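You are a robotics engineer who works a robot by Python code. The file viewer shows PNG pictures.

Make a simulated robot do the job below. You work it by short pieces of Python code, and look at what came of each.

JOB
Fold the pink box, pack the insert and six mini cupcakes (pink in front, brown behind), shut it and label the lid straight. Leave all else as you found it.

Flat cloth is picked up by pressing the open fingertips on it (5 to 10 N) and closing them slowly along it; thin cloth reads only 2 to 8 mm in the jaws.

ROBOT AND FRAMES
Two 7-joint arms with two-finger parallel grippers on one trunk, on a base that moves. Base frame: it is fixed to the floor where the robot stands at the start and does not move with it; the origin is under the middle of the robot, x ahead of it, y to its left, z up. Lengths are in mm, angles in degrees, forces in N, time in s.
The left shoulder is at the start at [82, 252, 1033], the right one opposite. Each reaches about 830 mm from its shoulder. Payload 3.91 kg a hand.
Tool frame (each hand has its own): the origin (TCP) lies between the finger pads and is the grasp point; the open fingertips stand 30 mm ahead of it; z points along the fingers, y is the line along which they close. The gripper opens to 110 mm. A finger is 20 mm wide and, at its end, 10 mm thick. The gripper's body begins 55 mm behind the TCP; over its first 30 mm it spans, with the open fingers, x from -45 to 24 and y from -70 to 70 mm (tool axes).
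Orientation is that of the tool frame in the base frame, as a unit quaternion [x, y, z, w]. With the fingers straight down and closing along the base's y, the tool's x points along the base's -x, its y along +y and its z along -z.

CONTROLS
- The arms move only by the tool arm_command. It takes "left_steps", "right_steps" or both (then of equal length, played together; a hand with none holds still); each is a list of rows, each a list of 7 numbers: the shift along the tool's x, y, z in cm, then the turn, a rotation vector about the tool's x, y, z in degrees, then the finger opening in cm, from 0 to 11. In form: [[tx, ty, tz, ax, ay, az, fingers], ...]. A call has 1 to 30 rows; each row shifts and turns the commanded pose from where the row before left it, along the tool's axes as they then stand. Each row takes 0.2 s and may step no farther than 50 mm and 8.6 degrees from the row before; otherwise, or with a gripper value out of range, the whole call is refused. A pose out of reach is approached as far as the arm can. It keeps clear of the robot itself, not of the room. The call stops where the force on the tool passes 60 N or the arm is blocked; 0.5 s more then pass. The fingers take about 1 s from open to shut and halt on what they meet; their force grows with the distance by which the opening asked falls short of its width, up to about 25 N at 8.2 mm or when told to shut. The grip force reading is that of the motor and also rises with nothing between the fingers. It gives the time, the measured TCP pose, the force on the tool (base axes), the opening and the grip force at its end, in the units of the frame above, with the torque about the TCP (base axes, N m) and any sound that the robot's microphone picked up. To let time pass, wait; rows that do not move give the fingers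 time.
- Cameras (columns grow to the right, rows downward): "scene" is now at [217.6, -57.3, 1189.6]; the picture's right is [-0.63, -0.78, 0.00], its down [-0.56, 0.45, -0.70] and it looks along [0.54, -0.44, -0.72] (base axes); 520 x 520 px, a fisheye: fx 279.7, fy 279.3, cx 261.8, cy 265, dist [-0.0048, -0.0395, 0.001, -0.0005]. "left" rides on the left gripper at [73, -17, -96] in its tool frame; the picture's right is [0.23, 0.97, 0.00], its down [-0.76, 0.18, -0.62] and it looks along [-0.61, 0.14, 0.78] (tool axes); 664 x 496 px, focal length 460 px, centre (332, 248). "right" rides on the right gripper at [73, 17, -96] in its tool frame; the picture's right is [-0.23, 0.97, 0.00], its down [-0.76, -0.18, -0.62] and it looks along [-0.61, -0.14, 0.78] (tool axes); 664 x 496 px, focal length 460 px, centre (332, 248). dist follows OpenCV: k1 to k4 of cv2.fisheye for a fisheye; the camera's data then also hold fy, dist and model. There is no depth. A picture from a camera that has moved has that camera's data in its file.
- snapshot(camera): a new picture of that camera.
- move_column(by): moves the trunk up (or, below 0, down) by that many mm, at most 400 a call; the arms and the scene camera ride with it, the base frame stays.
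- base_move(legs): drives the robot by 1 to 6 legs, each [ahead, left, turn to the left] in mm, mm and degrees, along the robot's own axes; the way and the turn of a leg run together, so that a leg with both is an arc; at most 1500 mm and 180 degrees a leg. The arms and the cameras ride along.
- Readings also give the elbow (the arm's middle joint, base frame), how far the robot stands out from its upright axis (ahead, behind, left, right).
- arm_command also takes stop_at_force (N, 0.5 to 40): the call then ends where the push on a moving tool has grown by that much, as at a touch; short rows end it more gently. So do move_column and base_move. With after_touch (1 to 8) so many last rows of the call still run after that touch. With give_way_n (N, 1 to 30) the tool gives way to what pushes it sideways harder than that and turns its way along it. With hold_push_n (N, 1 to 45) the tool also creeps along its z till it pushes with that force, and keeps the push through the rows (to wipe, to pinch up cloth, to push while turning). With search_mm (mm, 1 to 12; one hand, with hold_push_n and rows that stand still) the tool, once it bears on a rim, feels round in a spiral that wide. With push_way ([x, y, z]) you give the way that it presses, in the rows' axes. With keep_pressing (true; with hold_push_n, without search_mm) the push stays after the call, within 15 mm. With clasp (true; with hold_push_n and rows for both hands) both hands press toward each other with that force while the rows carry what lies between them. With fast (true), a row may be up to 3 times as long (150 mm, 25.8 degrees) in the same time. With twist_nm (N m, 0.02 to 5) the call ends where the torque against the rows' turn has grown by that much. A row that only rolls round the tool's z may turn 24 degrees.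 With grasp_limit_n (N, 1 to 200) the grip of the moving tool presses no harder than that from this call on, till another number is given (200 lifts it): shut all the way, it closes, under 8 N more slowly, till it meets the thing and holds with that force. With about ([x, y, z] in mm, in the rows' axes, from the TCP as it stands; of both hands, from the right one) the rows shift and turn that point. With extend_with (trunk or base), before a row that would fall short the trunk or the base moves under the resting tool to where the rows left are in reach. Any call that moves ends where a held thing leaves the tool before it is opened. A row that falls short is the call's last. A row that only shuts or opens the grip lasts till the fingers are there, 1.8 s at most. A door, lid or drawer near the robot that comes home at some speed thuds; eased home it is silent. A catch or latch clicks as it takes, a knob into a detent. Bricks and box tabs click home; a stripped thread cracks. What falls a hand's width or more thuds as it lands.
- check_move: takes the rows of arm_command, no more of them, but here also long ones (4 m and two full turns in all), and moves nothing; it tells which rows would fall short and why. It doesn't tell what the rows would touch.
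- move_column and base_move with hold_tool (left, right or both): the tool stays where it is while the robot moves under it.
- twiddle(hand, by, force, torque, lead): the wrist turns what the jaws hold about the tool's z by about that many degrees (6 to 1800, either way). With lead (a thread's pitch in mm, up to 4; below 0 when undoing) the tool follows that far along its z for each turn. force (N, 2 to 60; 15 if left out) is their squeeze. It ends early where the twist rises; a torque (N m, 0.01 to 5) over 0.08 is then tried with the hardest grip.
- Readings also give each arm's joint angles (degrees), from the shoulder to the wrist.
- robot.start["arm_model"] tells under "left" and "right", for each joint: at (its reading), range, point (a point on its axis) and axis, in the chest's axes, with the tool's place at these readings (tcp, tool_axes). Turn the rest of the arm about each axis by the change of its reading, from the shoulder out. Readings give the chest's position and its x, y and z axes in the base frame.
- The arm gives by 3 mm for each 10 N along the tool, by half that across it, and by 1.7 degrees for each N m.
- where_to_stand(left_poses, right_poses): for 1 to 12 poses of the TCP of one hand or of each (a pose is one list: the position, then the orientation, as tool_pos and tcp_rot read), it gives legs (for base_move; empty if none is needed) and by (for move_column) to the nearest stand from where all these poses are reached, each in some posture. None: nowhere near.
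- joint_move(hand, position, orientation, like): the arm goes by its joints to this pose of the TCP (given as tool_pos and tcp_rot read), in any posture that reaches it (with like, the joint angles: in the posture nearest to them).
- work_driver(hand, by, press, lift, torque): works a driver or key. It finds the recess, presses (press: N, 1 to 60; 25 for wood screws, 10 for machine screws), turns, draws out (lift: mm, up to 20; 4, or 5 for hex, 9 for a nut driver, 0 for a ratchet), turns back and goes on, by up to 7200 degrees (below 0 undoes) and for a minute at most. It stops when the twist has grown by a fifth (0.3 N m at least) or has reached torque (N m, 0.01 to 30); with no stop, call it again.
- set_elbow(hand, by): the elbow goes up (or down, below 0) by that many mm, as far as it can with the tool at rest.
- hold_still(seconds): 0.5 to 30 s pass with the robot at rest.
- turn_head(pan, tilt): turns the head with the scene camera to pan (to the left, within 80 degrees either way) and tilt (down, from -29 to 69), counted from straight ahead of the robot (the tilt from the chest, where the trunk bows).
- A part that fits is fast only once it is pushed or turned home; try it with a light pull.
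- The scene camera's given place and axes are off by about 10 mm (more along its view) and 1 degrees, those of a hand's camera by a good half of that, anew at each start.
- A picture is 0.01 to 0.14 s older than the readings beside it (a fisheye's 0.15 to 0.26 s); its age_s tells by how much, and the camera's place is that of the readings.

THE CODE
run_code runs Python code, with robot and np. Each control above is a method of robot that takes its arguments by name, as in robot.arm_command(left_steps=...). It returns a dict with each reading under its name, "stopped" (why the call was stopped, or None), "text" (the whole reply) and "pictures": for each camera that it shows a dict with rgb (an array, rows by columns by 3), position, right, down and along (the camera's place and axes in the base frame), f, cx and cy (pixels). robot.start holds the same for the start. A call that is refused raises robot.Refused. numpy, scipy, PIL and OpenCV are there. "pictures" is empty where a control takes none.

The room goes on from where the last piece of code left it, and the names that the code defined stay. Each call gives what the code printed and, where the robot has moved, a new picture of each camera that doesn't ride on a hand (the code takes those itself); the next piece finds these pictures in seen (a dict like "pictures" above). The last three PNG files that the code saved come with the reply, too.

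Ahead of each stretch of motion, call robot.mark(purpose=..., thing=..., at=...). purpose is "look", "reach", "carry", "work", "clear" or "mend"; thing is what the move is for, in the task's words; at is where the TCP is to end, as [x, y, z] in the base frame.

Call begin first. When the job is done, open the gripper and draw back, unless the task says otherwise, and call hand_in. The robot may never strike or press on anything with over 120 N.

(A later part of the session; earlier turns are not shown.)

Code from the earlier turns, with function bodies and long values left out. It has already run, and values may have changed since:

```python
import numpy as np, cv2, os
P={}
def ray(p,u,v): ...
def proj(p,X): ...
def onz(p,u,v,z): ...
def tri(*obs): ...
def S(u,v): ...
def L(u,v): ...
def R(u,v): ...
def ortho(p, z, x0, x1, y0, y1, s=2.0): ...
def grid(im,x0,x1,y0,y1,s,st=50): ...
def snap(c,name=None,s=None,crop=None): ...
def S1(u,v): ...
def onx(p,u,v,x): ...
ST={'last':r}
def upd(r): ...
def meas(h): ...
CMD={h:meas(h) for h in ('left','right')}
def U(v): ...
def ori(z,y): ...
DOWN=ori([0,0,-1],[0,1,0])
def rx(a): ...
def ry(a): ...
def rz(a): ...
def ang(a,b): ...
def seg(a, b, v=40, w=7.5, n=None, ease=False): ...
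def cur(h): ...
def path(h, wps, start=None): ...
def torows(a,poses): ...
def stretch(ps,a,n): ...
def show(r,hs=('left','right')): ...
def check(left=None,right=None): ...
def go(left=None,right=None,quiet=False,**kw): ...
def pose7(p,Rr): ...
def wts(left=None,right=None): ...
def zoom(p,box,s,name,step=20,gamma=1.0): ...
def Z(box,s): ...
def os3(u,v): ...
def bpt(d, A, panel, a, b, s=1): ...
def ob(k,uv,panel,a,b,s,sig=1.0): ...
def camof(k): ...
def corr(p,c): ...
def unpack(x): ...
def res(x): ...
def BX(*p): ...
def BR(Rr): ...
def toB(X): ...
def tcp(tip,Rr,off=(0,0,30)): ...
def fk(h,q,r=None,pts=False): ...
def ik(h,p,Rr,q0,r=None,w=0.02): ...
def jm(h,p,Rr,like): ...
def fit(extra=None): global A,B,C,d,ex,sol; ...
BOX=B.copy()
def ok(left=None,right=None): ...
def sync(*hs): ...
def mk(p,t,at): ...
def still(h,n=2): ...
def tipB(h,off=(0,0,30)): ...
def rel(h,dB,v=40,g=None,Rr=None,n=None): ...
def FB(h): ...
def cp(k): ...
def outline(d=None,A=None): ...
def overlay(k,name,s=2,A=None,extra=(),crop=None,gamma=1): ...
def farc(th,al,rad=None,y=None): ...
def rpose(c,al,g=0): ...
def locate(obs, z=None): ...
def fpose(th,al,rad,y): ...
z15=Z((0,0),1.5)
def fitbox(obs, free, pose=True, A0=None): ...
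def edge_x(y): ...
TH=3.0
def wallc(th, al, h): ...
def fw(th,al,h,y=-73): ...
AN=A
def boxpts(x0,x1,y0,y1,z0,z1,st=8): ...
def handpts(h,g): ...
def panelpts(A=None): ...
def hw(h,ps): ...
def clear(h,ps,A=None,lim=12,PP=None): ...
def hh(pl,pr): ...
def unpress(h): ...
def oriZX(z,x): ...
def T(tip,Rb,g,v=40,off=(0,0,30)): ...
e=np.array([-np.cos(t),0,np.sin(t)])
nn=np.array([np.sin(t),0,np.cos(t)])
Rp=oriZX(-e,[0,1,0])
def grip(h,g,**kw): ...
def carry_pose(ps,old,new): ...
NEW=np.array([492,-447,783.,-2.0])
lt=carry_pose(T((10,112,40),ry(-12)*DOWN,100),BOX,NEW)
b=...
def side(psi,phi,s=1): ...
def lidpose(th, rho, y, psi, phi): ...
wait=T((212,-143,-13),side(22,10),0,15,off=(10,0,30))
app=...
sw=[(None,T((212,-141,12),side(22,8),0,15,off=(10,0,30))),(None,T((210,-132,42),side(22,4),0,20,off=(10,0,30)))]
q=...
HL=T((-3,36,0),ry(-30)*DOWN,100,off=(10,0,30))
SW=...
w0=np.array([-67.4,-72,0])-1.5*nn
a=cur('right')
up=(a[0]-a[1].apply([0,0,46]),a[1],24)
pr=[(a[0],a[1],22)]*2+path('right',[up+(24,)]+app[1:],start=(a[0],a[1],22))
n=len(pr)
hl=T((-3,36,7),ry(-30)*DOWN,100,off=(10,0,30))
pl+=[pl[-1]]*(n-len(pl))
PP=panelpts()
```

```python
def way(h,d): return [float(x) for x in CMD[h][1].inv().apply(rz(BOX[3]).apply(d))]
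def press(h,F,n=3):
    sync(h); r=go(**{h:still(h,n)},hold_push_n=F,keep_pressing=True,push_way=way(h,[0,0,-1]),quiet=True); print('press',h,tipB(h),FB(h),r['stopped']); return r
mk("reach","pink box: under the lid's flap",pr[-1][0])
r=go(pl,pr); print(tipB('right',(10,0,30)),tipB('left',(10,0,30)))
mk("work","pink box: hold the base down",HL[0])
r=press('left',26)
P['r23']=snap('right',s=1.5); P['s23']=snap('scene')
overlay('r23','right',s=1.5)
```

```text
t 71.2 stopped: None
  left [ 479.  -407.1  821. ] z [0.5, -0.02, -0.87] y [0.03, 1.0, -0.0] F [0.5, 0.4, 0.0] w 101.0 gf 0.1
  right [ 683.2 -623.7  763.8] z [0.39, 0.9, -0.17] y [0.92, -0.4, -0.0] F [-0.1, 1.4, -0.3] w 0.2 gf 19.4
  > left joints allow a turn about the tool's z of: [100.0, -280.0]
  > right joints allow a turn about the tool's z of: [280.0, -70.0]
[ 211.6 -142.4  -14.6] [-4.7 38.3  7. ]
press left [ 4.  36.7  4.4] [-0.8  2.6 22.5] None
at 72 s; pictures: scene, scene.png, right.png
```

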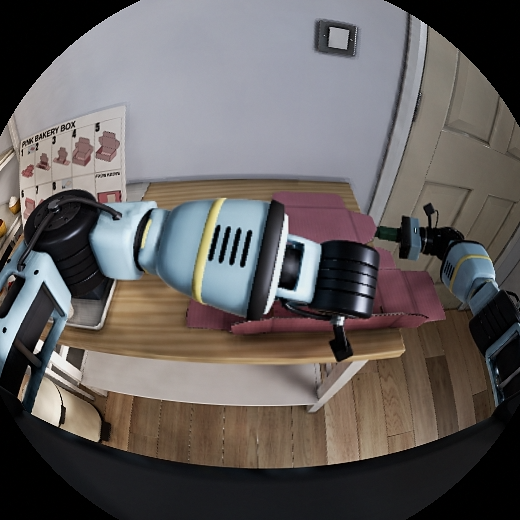

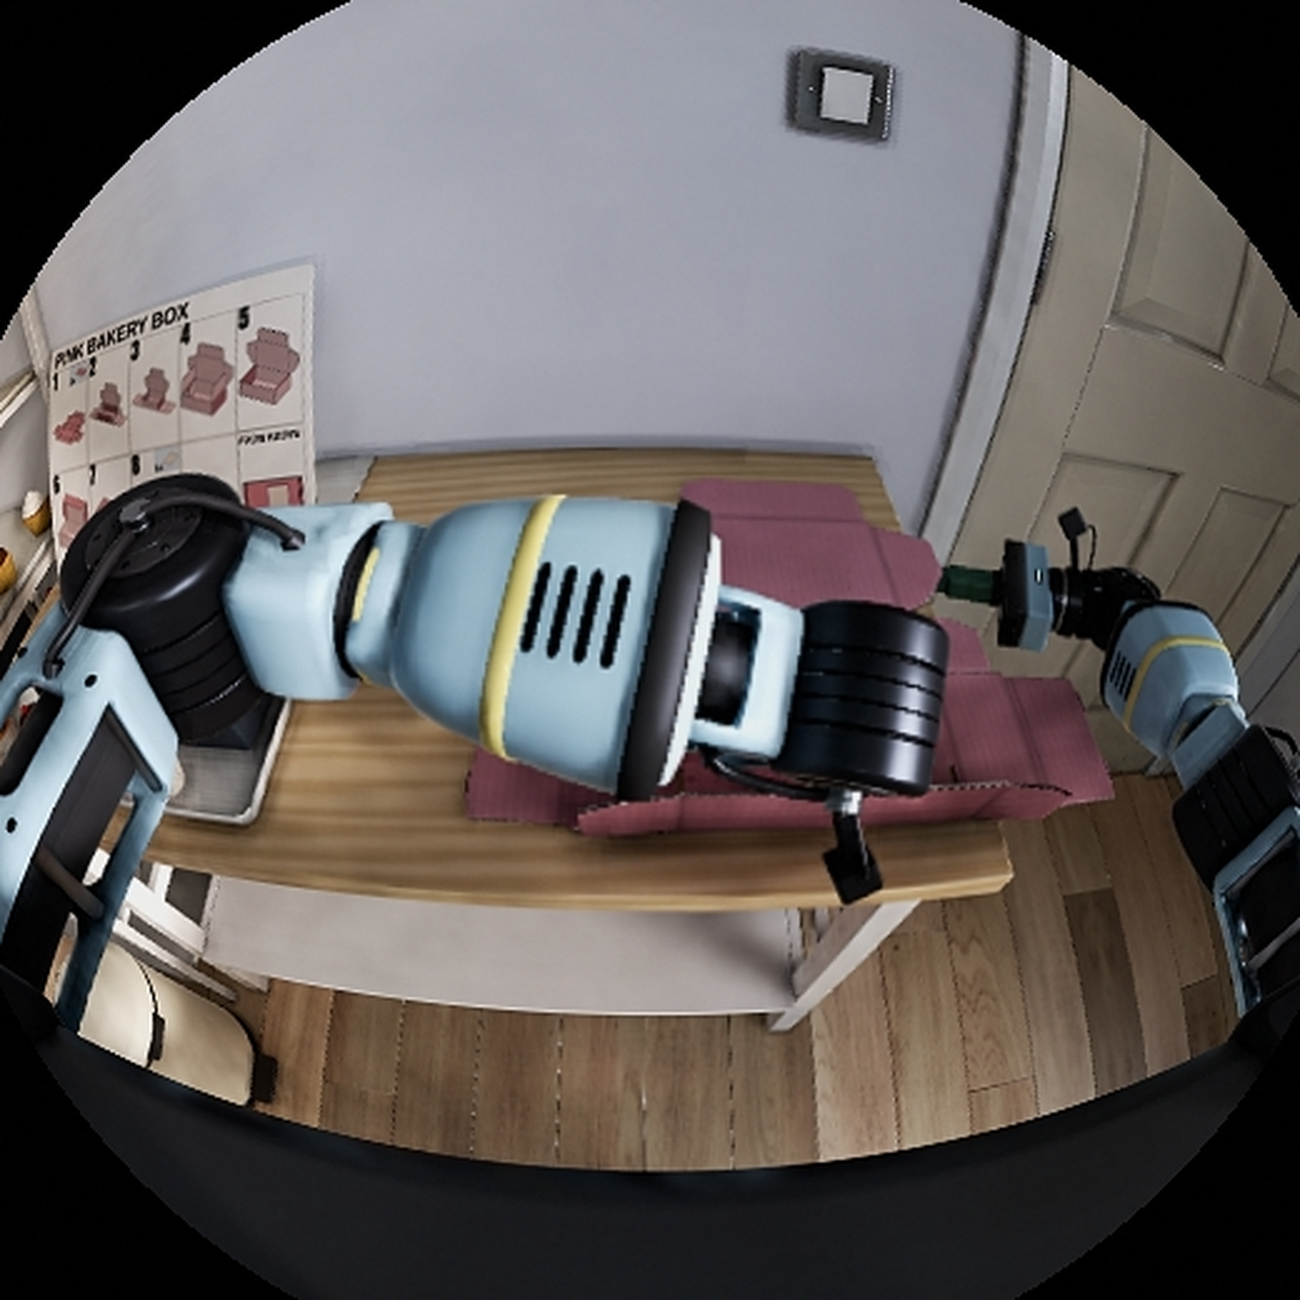

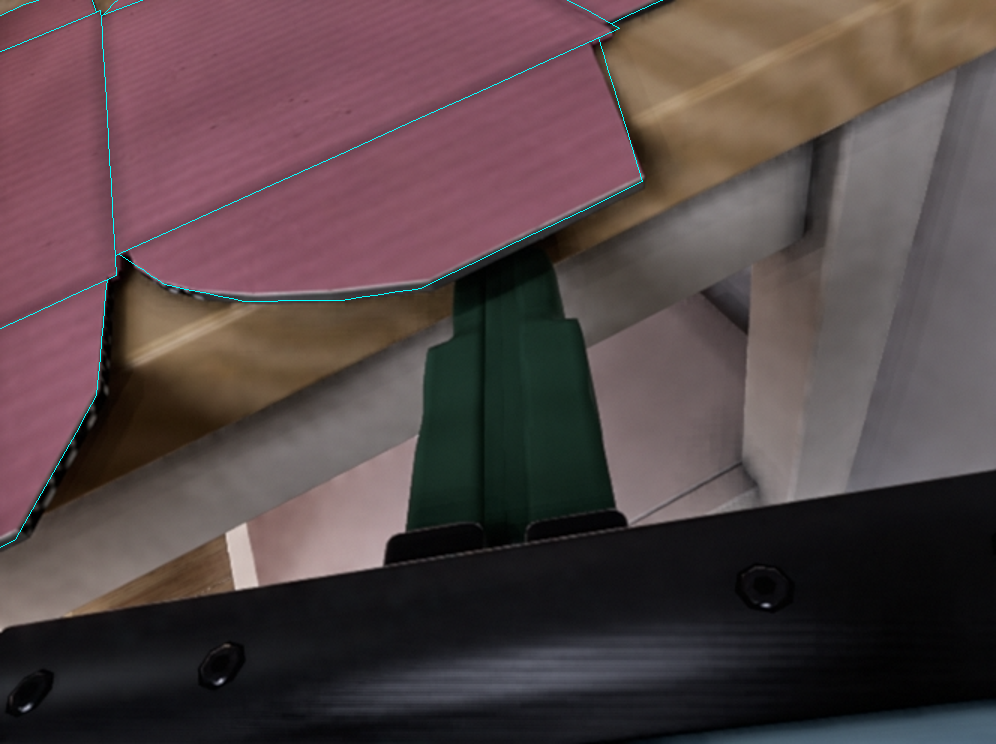

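```python
pr=path('right',[sw[0][1],sw[1][1]]+[lidpose(*s_)[:3]+(22,) for s_ in SW[:4]])
if ok(right=pr):
    mk("work","pink box: fold the back wall up",pr[-1][0])
    r=go(right=pr); print(tipB('right'),FB('right'),FB('left'),tipB('left'))
    P['r24']=snap('right',s=1.5); P['s24']=snap('scene')
    overlay('r24','right',s=1.5,A={**AN,'back':55,'lid':8})
```

```text
t 74.8 stopped: None
  left [ 481.5 -407.9  812.9] z [0.51, -0.01, -0.86] y [0.02, 1.0, 0.0] F [0.2, 4.3, 26.1] w 101.2 gf 0.3
  right [ 623.3 -580.2  888.4] z [0.1, 0.99, -0.04] y [0.99, -0.1, 0.0] F [2.1, -1.7, 0.1] w 0.2 gf 19.7
  > right joints allow a turn about the tool's z of: [290.0, -90.0]
[ 140.9 -100.   104.3] [ 2.2 -1.6  0.1] [ 0.1  4.3 26.1] [ 6.9 38.   4.2]
at 75 s; pictures: scene, scene.png, right.png
```

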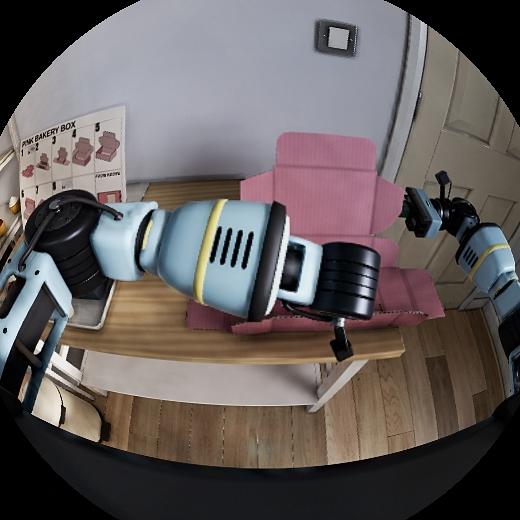

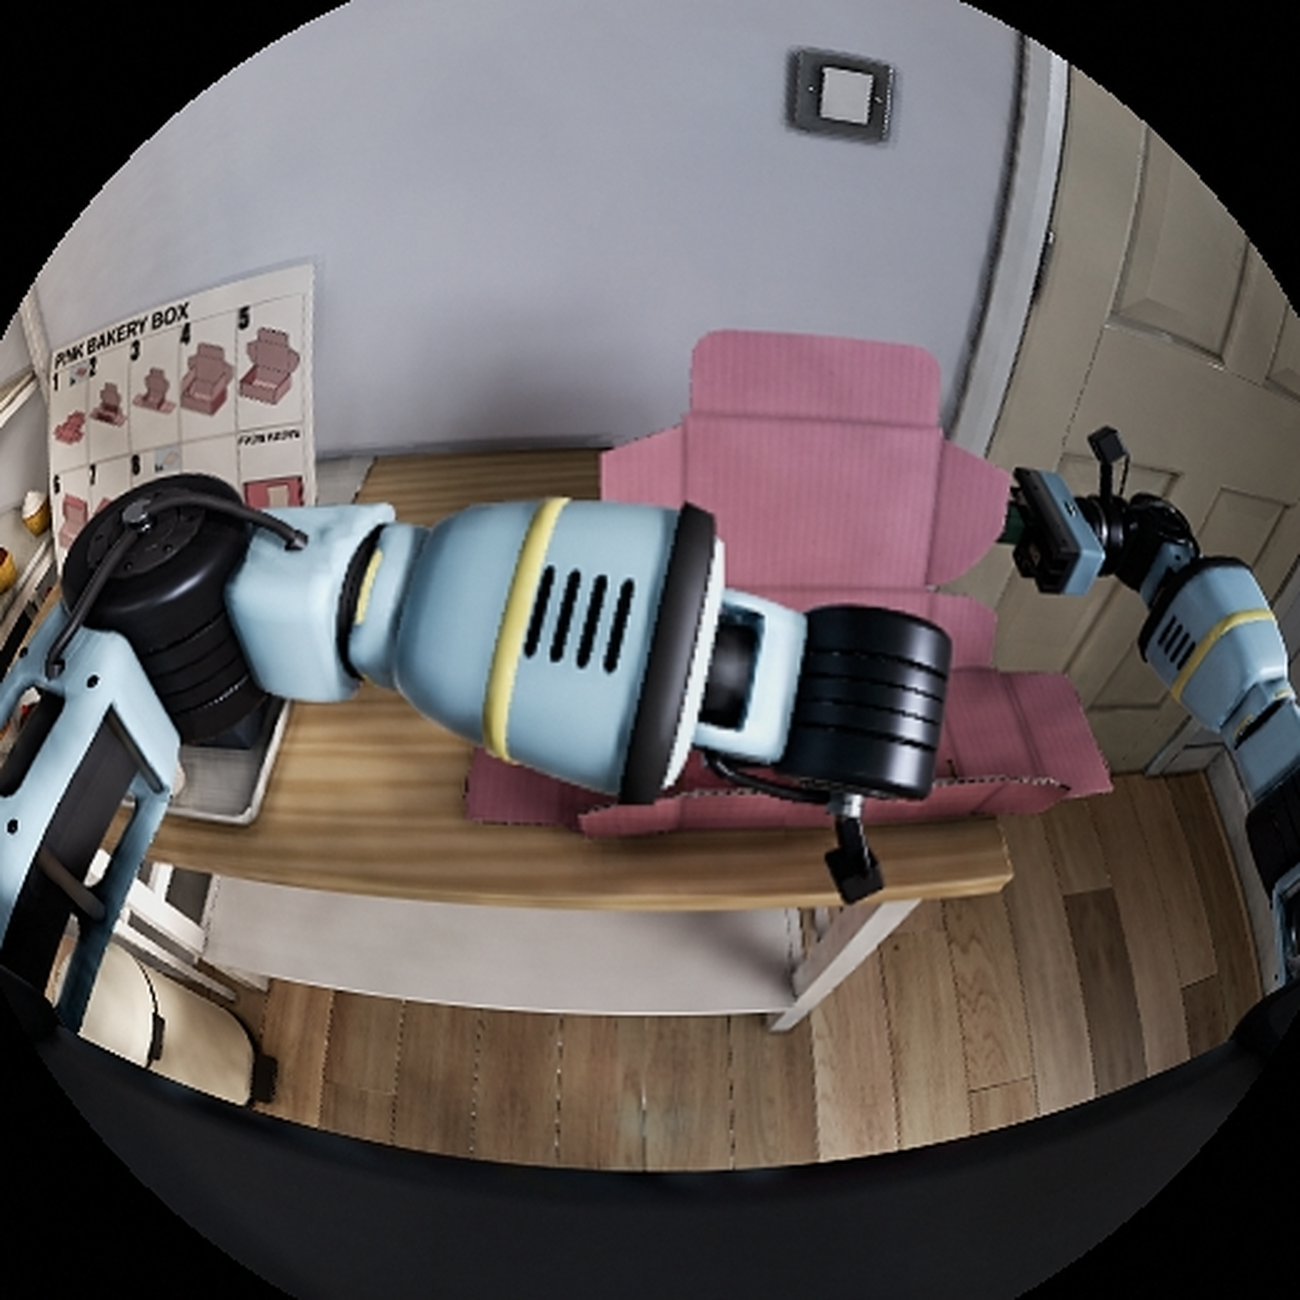

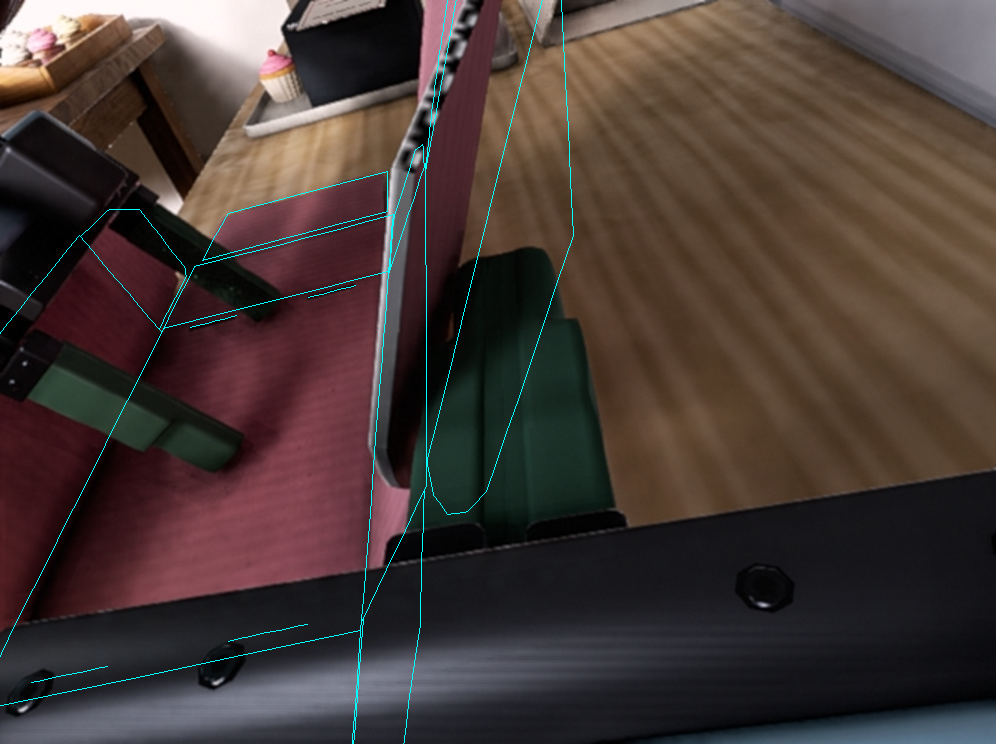

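```python
pr=path('right',[lidpose(*s_)[:3]+(24,) for s_ in [(75,110,-93,-4,7),(90,90,-87,-10,13),(103,74,-85,-13,19),(114,60,-84,-14,23)]])
if ok(right=pr):
    mk("work","pink box: fold the back wall up",pr[-1][0])
    r=go(right=pr+[pr[-1]]*2); print(tipB('right'),FB('right'),FB('left'),tipB('left'))
    P['r25']=snap('right',s=1.5); P['s25']=snap('scene'); P['l25']=snap('left',s=1.5)
    overlay('r25','right',s=1.5,A={**AN,'back':114,'lid':0})
```

```text
t 76.4 stopped: None
  left [ 481.4 -407.9  812.9] z [0.52, -0.01, -0.86] y [0.02, 1.0, 0.0] F [0.4, 4.4, 27.4] w 101.2 gf 0.0
  right [ 546.3 -557.5  856.6] z [-0.19, 0.9, -0.39] y [0.98, 0.21, 0.0] F [1.5, -1.7, 2.7] w 0.2 gf 19.7
  > right joints allow a turn about the tool's z of: [290.0, -90.0]
[ 54.5 -82.8  62. ] [ 1.6 -1.7  2.7] [ 0.3  4.4 27.4] [ 6.9 37.9  4.2]
at 77 s; pictures: scene, scene.png, left.png, right.png
```

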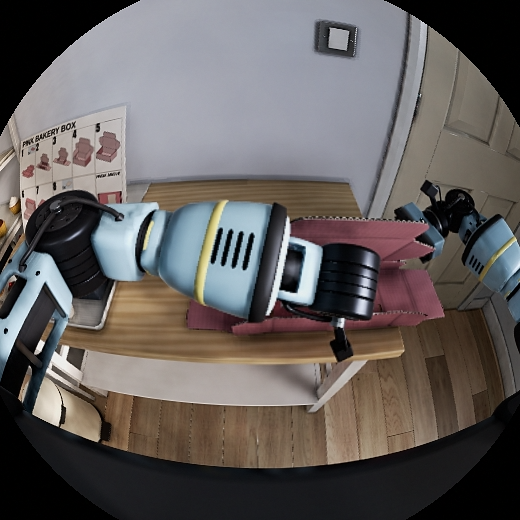

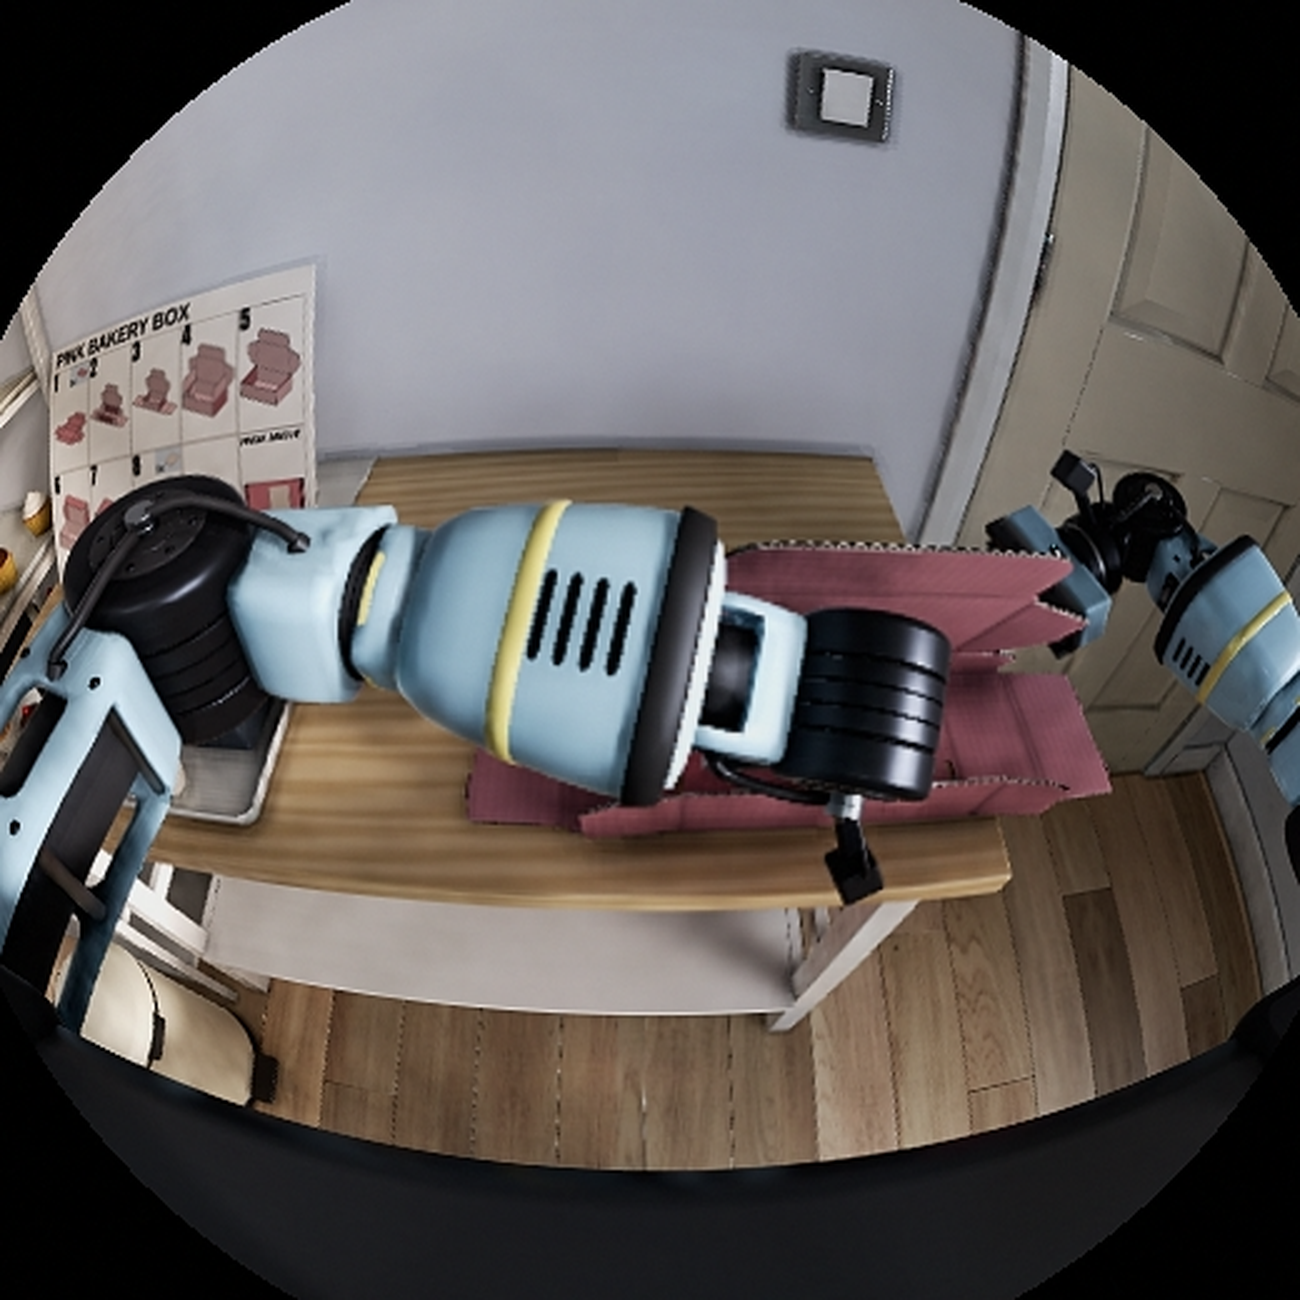

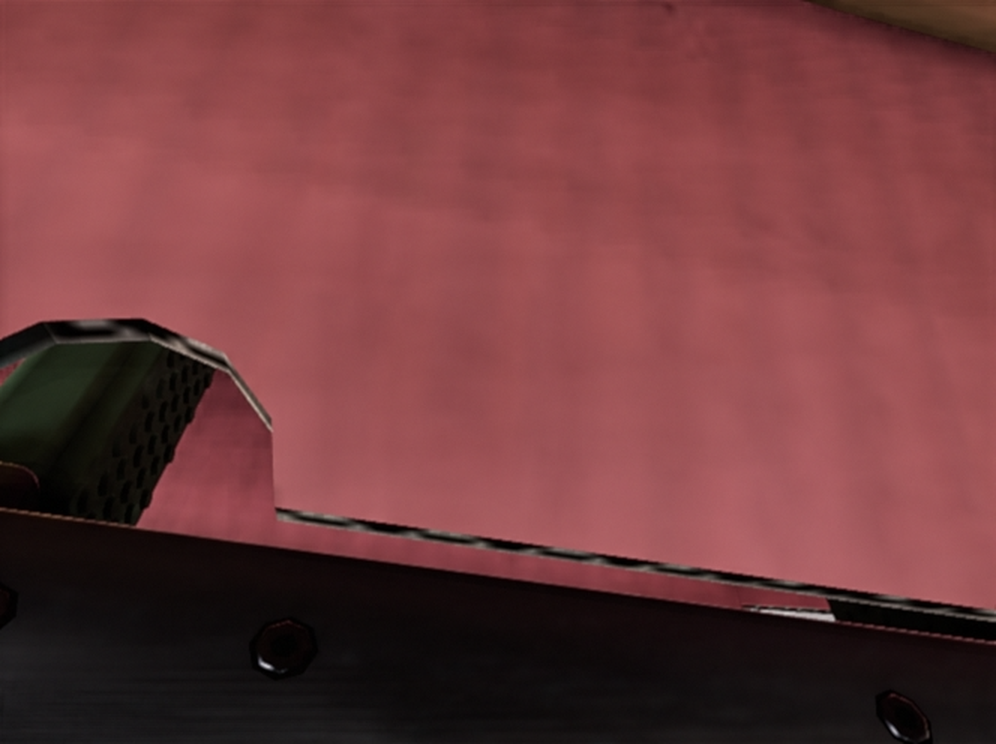

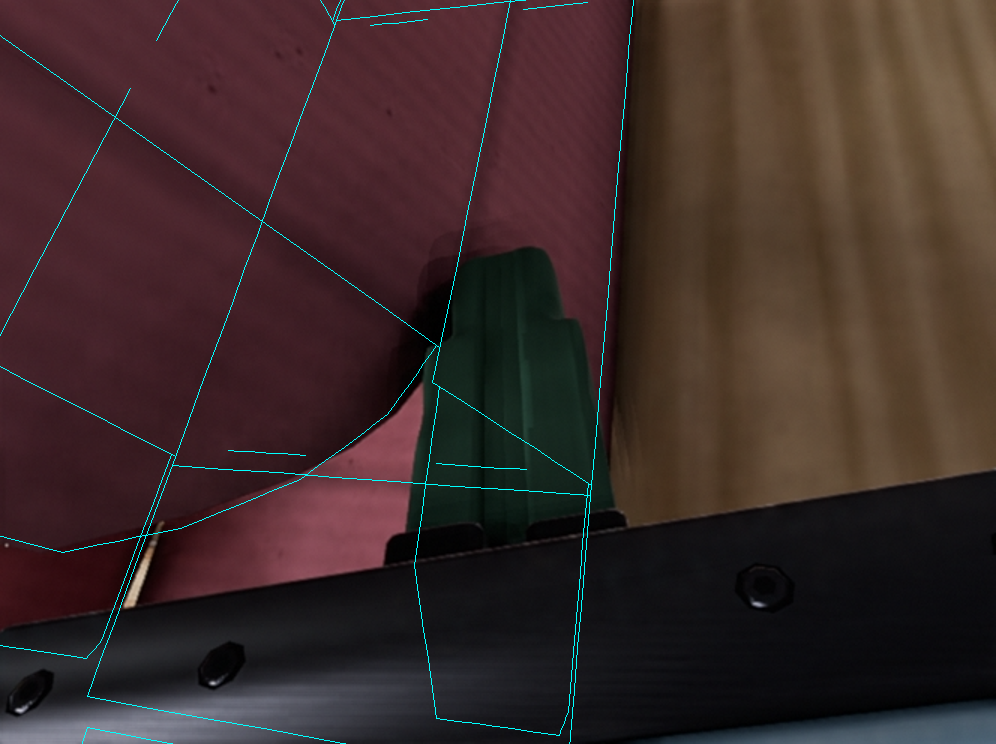

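```python
Rl30=ry(-30)*DOWN; OC=(10,0,30)
unpress('left'); CMD['left']=(meas('left')[0]-np.array([0,0,8.]),meas('left')[1])
pl=path('left',[T((-8,38,12),Rl30,100,25,OC),T((-48,55,82),Rl30,70,40,OC),T((-52,240,88),Rl30,40,45,OC)])
PP=panelpts({**AN,'back':117})
print([clear('left',v,PP=PP,lim=8) for v in pl])
for th in (125,135,148): print(clear('left',pl[-1],{**AN,'back':th}))
pr0=path('right',[lidpose(118,57,-85,-14,24)[:3]])
pr=[lidpose(*s_)[:3] for s_ in [(126,56,-85,-14,26),(134,56,-85,-14,27),(141,56,-85,-14,28),(147,56,-85,-14,29),(152,56,-85,-14,30)]]
if ok(pl) and ok(right=pr0+pr):
    mk("work","pink box: crease the back wall",pr0[-1][0])
    r=go(right=pr0,quiet=True); print(FB('right'),FB('left'))
    mk("clear","pink box: base",pl[-1][0])
    r=go(left=pl); print(tipB('right'),FB('right'),tipB('left',OC))
    P['r26']=snap('right',s=1.5); P['s26']=snap('scene')
    overlay('r26','right',s=1.5,A={**AN,'back':117,'lid':0}); overlay('s26','scene',s=4,crop=(170,160,480,400),A={**AN,'back':117,'lid':0})
```

```text
[{'body-tuckL': 2, 'zmin': {'fing': 12, 'body': 73, 'cam': 66}}, {'zmin': {'fing': 35, 'body': 96, 'cam': 90}}, {'zmin': {'fing': 59, 'body': 120, 'cam': 113}}, {'zmin': {'fing': 82, 'body': 143, 'cam': 136}}, {'zmin': {'fing': 83, 'body': 144, 'cam': 137}}, {'zmin': {'fing': 84, 'body': 145, 'cam': 139}}, {'zmin': {'fing': 86, 'body': 146, 'cam': 140}}, {'zmin': {'fing': 87, 'body': 148, 'cam': 141}}, {'zmin': {'fing': 88, 'body': 149, 'cam': 142}}]
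{'zmin': {'fing': 88, 'body': 149, 'cam': 142}}
{'zmin': {'fing': 88, 'body': 149, 'cam': 142}}
{'zmin': {'fing': 88, 'body': 149, 'cam': 142}}
[0.4 1.  3.4] [ 1.   2.8 27.2]
t 79.4 stopped: None
  left [ 439.4 -202.6  898.4] z [0.48, -0.03, -0.87] y [0.05, 1.0, -0.0] F [1.1, -0.5, 0.2] w 40.1 gf 0.1
  right [ 544.6 -559.7  850. ] z [-0.19, 0.9, -0.4] y [0.98, 0.21, -0.0] F [-0.1, 0.2, -0.4] w 0.2 gf 19.8
  > left joints allow a turn about the tool's z of: [90.0, -260.0]
[ 52.9 -85.3  54.9] [-0.1  0.2 -0.4] [-51.6 241.3  84.3]
at 79 s; pictures: scene, right.png, scene.png
```

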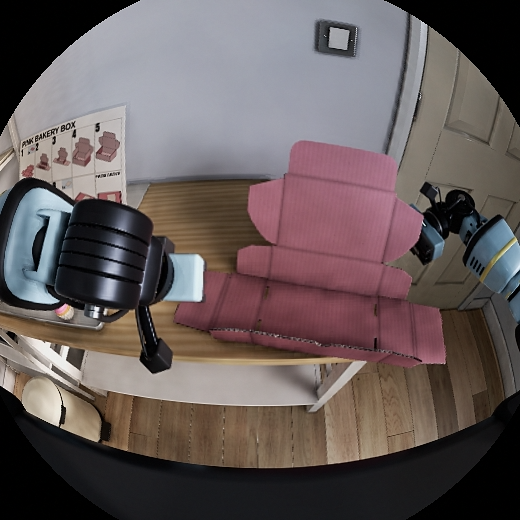

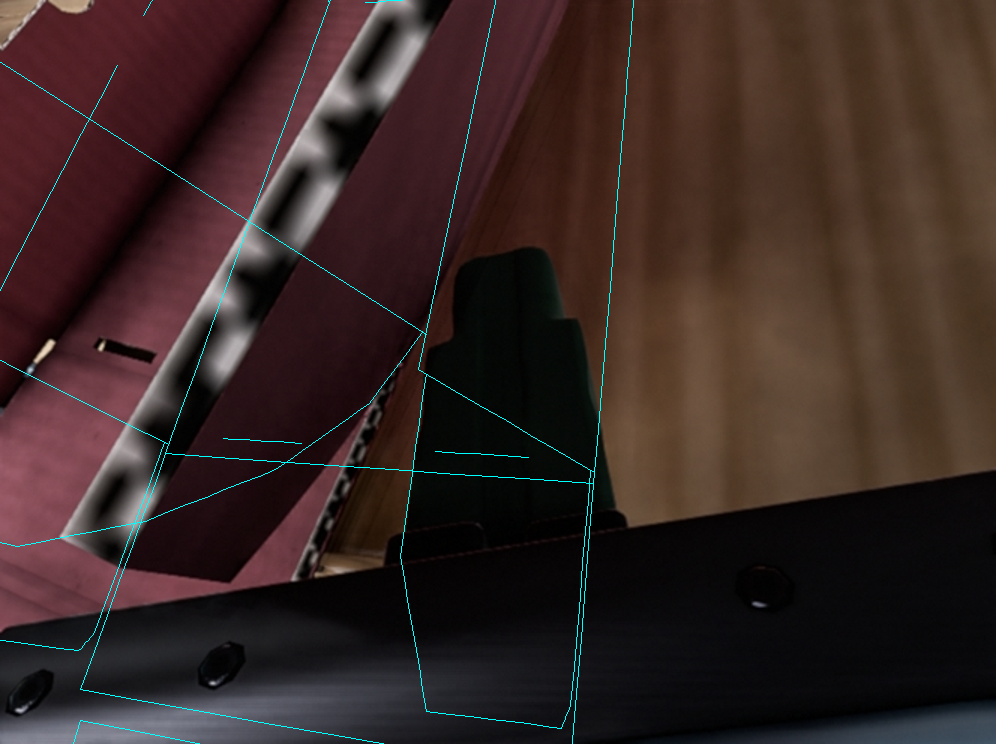

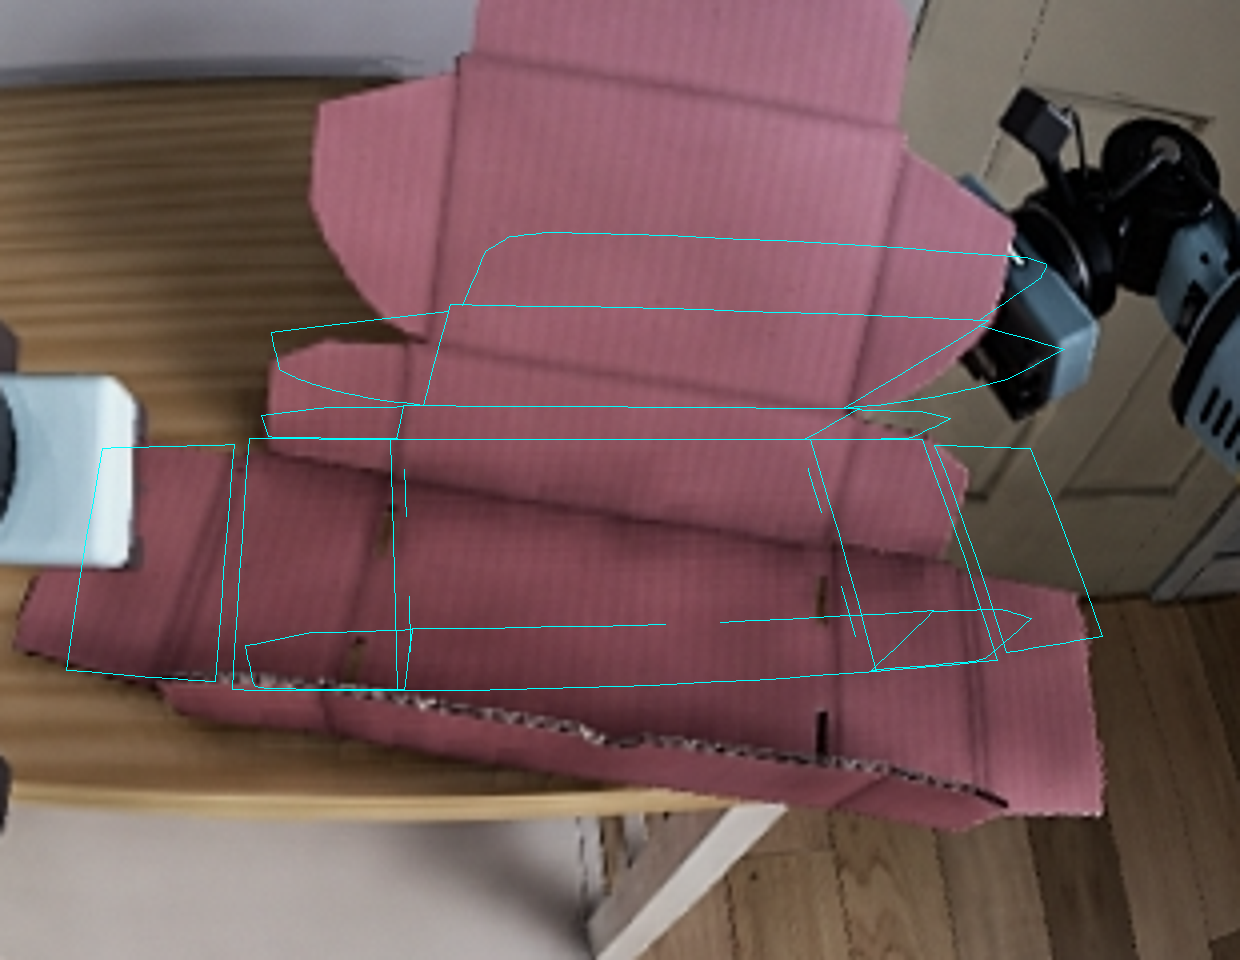

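```python
z4=Z((170,160),4)
b,A=fitbox([('s26',z4(15,648),'inn','-Di1','Hi',1),('s26',z4(1103,814),'inn','-Di1','Hi',-1),('s26',z4(1078,595),'inn','Di1','Hi',-1),('s26',z4(823,600),'base','sa','sy',-1),('s26',z4(385,528),'base','sa','sy',1),('s26',z4(838,545),'base','D','We',-1),
 ('r26',z15(96,343),'base','-sa-sl','sy',-1),('r26',z15(155,358),'base','-sa+sl','sy',-1),
 ('s26',z4(457,57),'lid','Ld','Lw',1),('s26',z4(904,135),'lid','Ld','Lw',-1),('s26',z4(429,340),'lid','0','Lw',1),('s26',z4(319,104),'fl','Fa','Fl',1),('s26',z4(1015,226),'fl','Fa','Fl',-1),('s26',z4(271,366),'be','Ee','E',1),('s26',z4(969,476),'be','Ee','E',-1),('r26',z15(62,538),'fl','Fa','Fl',-1)],['back','lid','flR'],A0={**AN,'back':60})
BOX[[0,1,3]]=b; AN=A
overlay('s26','scene',s=4,crop=(150,120,480,400)); overlay('r26','right',s=1.5)
CORNER=np.array([549-167.7*np.cos(np.radians(2))-274*np.sin(np.radians(2))-3,-308.7-274+167.7*np.sin(np.radians(2)),780])
for q in [CORNER,CORNER+rz(-2).apply([0,200,0]),CORNER+rz(-2).apply([200,0,0])]: print(q,toB(q))
print(tipB('right'),tipB('left'))
```

```text
pose [ 446.4 -424.4  -13.8] {'back': 62.9, 'lid': -2.2, 'flR': 8.9} res [-1.5  0.1 -1.6  0.1 -2.1  0.2 -1.4  0.8 -0.4  1.3 -4.1  0.6  0.6  0.5
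 -0.2  1.2  1.5 -1.  -0.1 -0.4 -1.1  1.4  0.6 -0.  -0.9  0.8 -0.3 -1.5
 -1.1 -0.1 -0.   0.1]
[ 368.8 -576.8  780. ] [ -38.9 -166.6   -3. ]
[ 375.8 -377.   780. ] [-79.8  29.2  -3. ]
[ 568.7 -583.8  780. ] [ 156.8 -125.7   -3. ]
[115.7 -83.3  54.9] [-45.4 216.4  89.2]
at 79 s; pictures: scene.png, right.png
```

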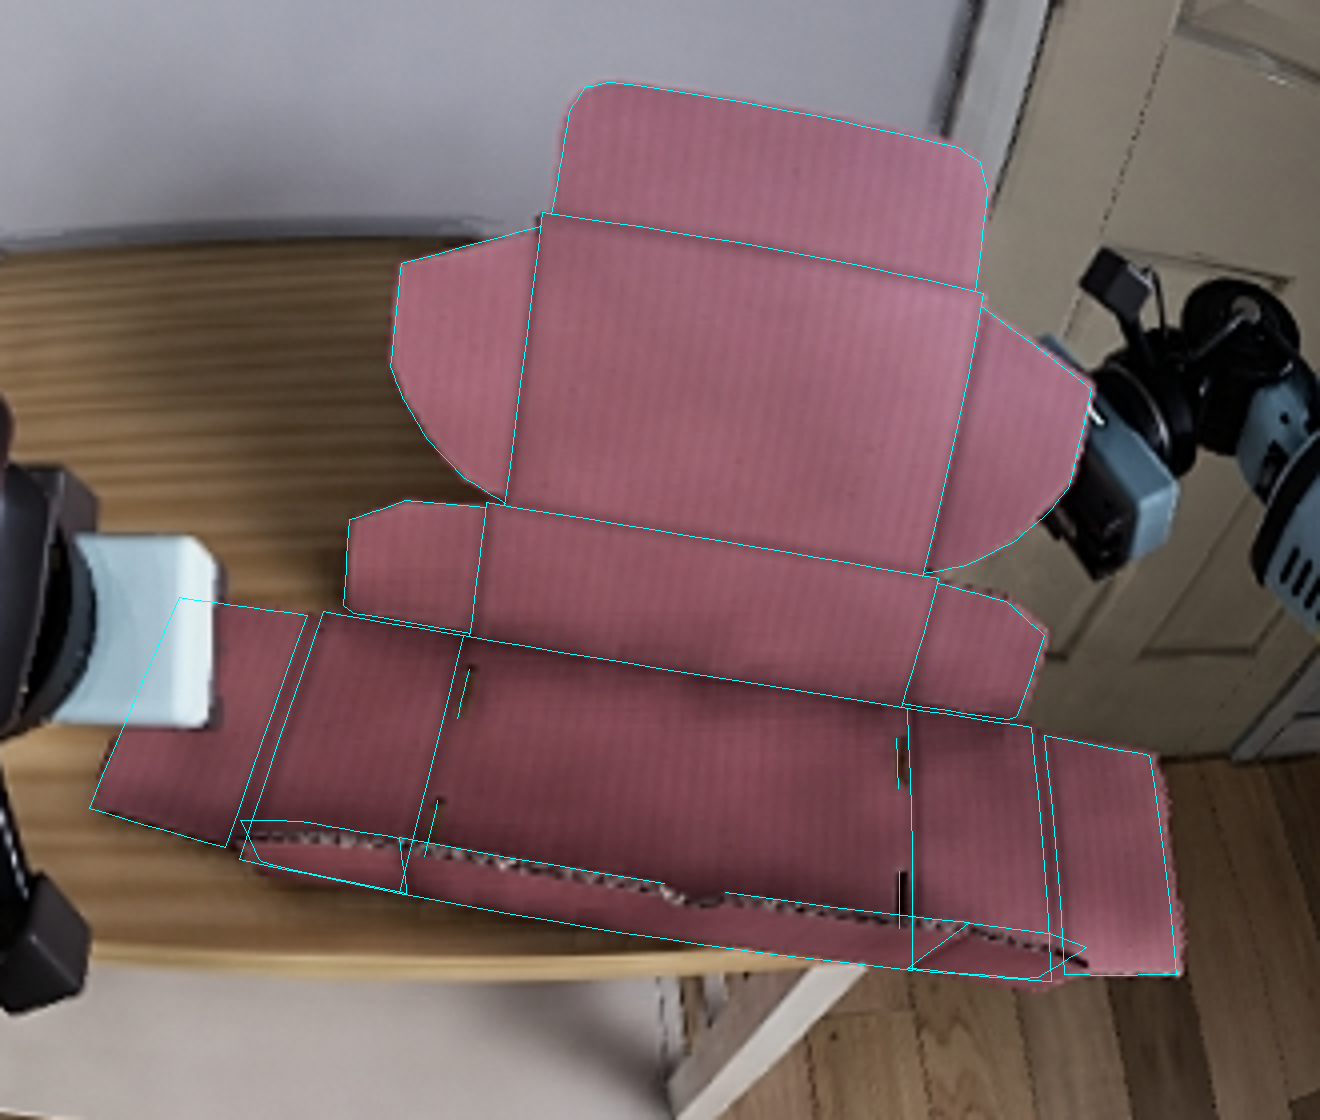

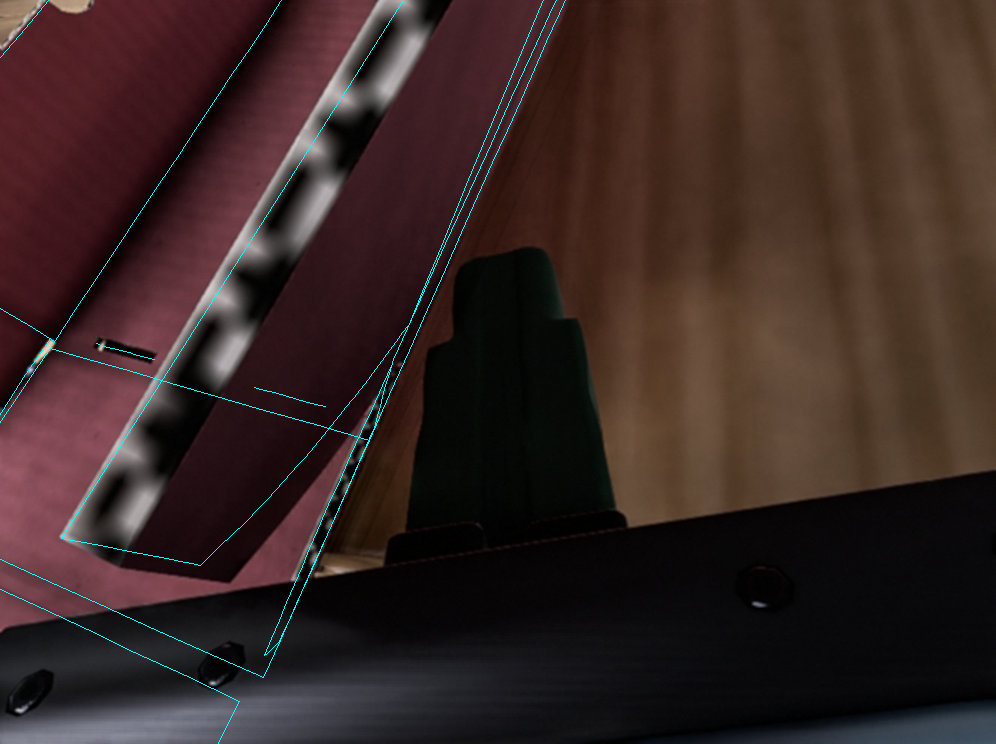

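```python
def sideL(psi,phi): return side(psi,phi,-1)
OL=(-10,0,30)
HS=T((0,214,0),sideL(0,66),90,off=OL)
print([clear('left',HS,{**AN,'back':th},lim=14) for th in (90,110,130,148)])
sync()
pl=path('left',[T((-5,216,40),sideL(0,66),90,off=OL),T((0,214,7),sideL(0,66),90,20,off=OL)])
SW=[(66,58,-84,-12,16),(80,58,-84,-14,16),(94,57,-84,-14,19),(108,57,-84,-14,22),(120,56,-84,-14,25),(131,56,-84,-14,27),(140,56,-84,-14,28),(147,56,-84,-14,29),(152,56,-84,-14,30)]
pr=path('right',[lidpose(*s_)[:3] for s_ in SW])
for s_ in SW: print(s_[0],clear('right',lidpose(*s_),{**AN,'back':s_[0]},lim=6))
print(ok(pl),ok(right=pr),len(pl))
```

```text
[{'fing-innL': 2, 'zmin': {'fing': 0, 'body': 63, 'cam': 139}}, {'fing-innL': 2, 'cam-flL': 7, 'zmin': {'fing': 0, 'body': 63, 'cam': 139}}, {'fing-innL': 2, 'zmin': {'fing': 0, 'body': 63, 'cam': 139}}, {'fing-innL': 2, 'zmin': {'fing': 0, 'body': 63, 'cam': 139}}]
66 {'fing-backR': 2, 'fing-lidR': 2, 'fing-beR': 1, 'fing-flR': 2, 'zmin': {'fing': 37, 'body': 27, 'cam': 128}}
80 {'fing-backR': 2, 'fing-lidR': 2, 'fing-beR': 4, 'fing-flR': 4, 'zmin': {'fing': 45, 'body': 35, 'cam': 136}}
94 {'fing-backR': 1, 'fing-lidR': 2, 'fing-beR': 2, 'fing-flR': 3, 'zmin': {'fing': 48, 'body': 43, 'cam': 146}}
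108 {'fing-backR': 1, 'fing-lidR': 5, 'fing-beR': 4, 'zmin': {'fing': 49, 'body': 48, 'cam': 153}}
120 {'fing-backR': 2, 'zmin': {'fing': 46, 'body': 50, 'cam': 157}}
131 {'fing-backR': 2, 'zmin': {'fing': 42, 'body': 50, 'cam': 157}}
140 {'fing-backR': 3, 'zmin': {'fing': 38, 'body': 47, 'cam': 155}}
147 {'fing-backR': 3, 'zmin': {'fing': 33, 'body': 44, 'cam': 152}}
152 {'fing-backR': 3, 'zmin': {'fing': 30, 'body': 42, 'cam': 151}}
True True 15
at 79 s; pictures: scene
```

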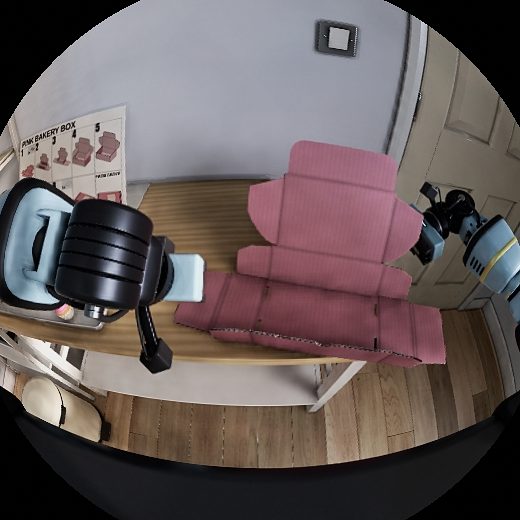

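```python
pl=path('left',[T((-5,222,35),sideL(0,64),90,off=OL),T((0,219,7),sideL(0,64),90,20,off=OL)])
PP=panelpts(); print([clear('left',v,PP=PP,lim=8) for v in pl[::2]])
if ok(pl):
    mk("mend","pink box: hold by the left side panel",pl[-1][0])
    r=go(left=pl); r=press('left',30,4)
    if ok(right=pr):
        mk("work","pink box: crease the back wall",pr[-1][0])
        r=go(right=pr[:-1]+[pr[-2]]*2); print(tipB('right'),FB('right'),FB('left'),tipB('left'))
        P['r27']=snap('right',s=1.5); P['s27']=snap('scene'); P['l27']=snap('left',s=1.5)
        A_={**AN,'back':143}
        overlay('r27','right',s=1.5,A=A_); overlay('s27','scene',s=4,crop=(150,160,480,440),A=A_);overlay('l27','left',s=1.5,A=A_)
```

```text
[{'zmin': {'fing': 79, 'body': 142, 'cam': 145}}, {'zmin': {'fing': 68, 'body': 135, 'cam': 153}}, {'zmin': {'fing': 59, 'body': 128, 'cam': 162}}, {'zmin': {'fing': 52, 'body': 121, 'cam': 170}}, {'zmin': {'fing': 43, 'body': 112, 'cam': 176}}, {'zmin': {'fing': 38, 'body': 104, 'cam': 180}}, {'zmin': {'fing': 35, 'body': 96, 'cam': 176}}, {'fing-innL': 7, 'zmin': {'fing': 7, 'body': 68, 'cam': 148}}]
t 82.7 stopped: None
  left [ 502.2 -206.   820.3] z [-0.11, -0.43, -0.9] y [-0.97, 0.24, 0.01] F [1.3, -0.1, -0.4] w 90.3 gf 0.1
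  right [ 544.7 -559.7  849.8] z [-0.19, 0.89, -0.4] y [0.98, 0.21, -0.0] F [-0.8, 0.6, -0.2] w 0.2 gf 19.4
  > left joints allow a turn about the tool's z of: [130.0, -210.0]
press left [  1.5 212.2   4.2] [-3.9  2.2 27.9] None
t 86.3 stopped: None
  left [ 501.8 -206.9  814.5] z [-0.11, -0.43, -0.9] y [-0.97, 0.25, -0.0] F [-1.7, 1.2, 28.5] w 89.9 gf 0.0
  right [ 452.8 -538.7  841.7] z [0.0, 0.88, -0.48] y [1.0, 0.0, 0.01] F [3.8, 0.6, 0.2] w 0.2 gf 19.3
  > right joints allow a turn about the tool's z of: [260.0, -110.0]
[ 27.3 -84.   44.2] [3.5 1.5 0.2] [-1.9  0.8 28.5] [  1.8 211.1   4.6]
at 86 s; pictures: scene, right.png, scene.png, left.png
```

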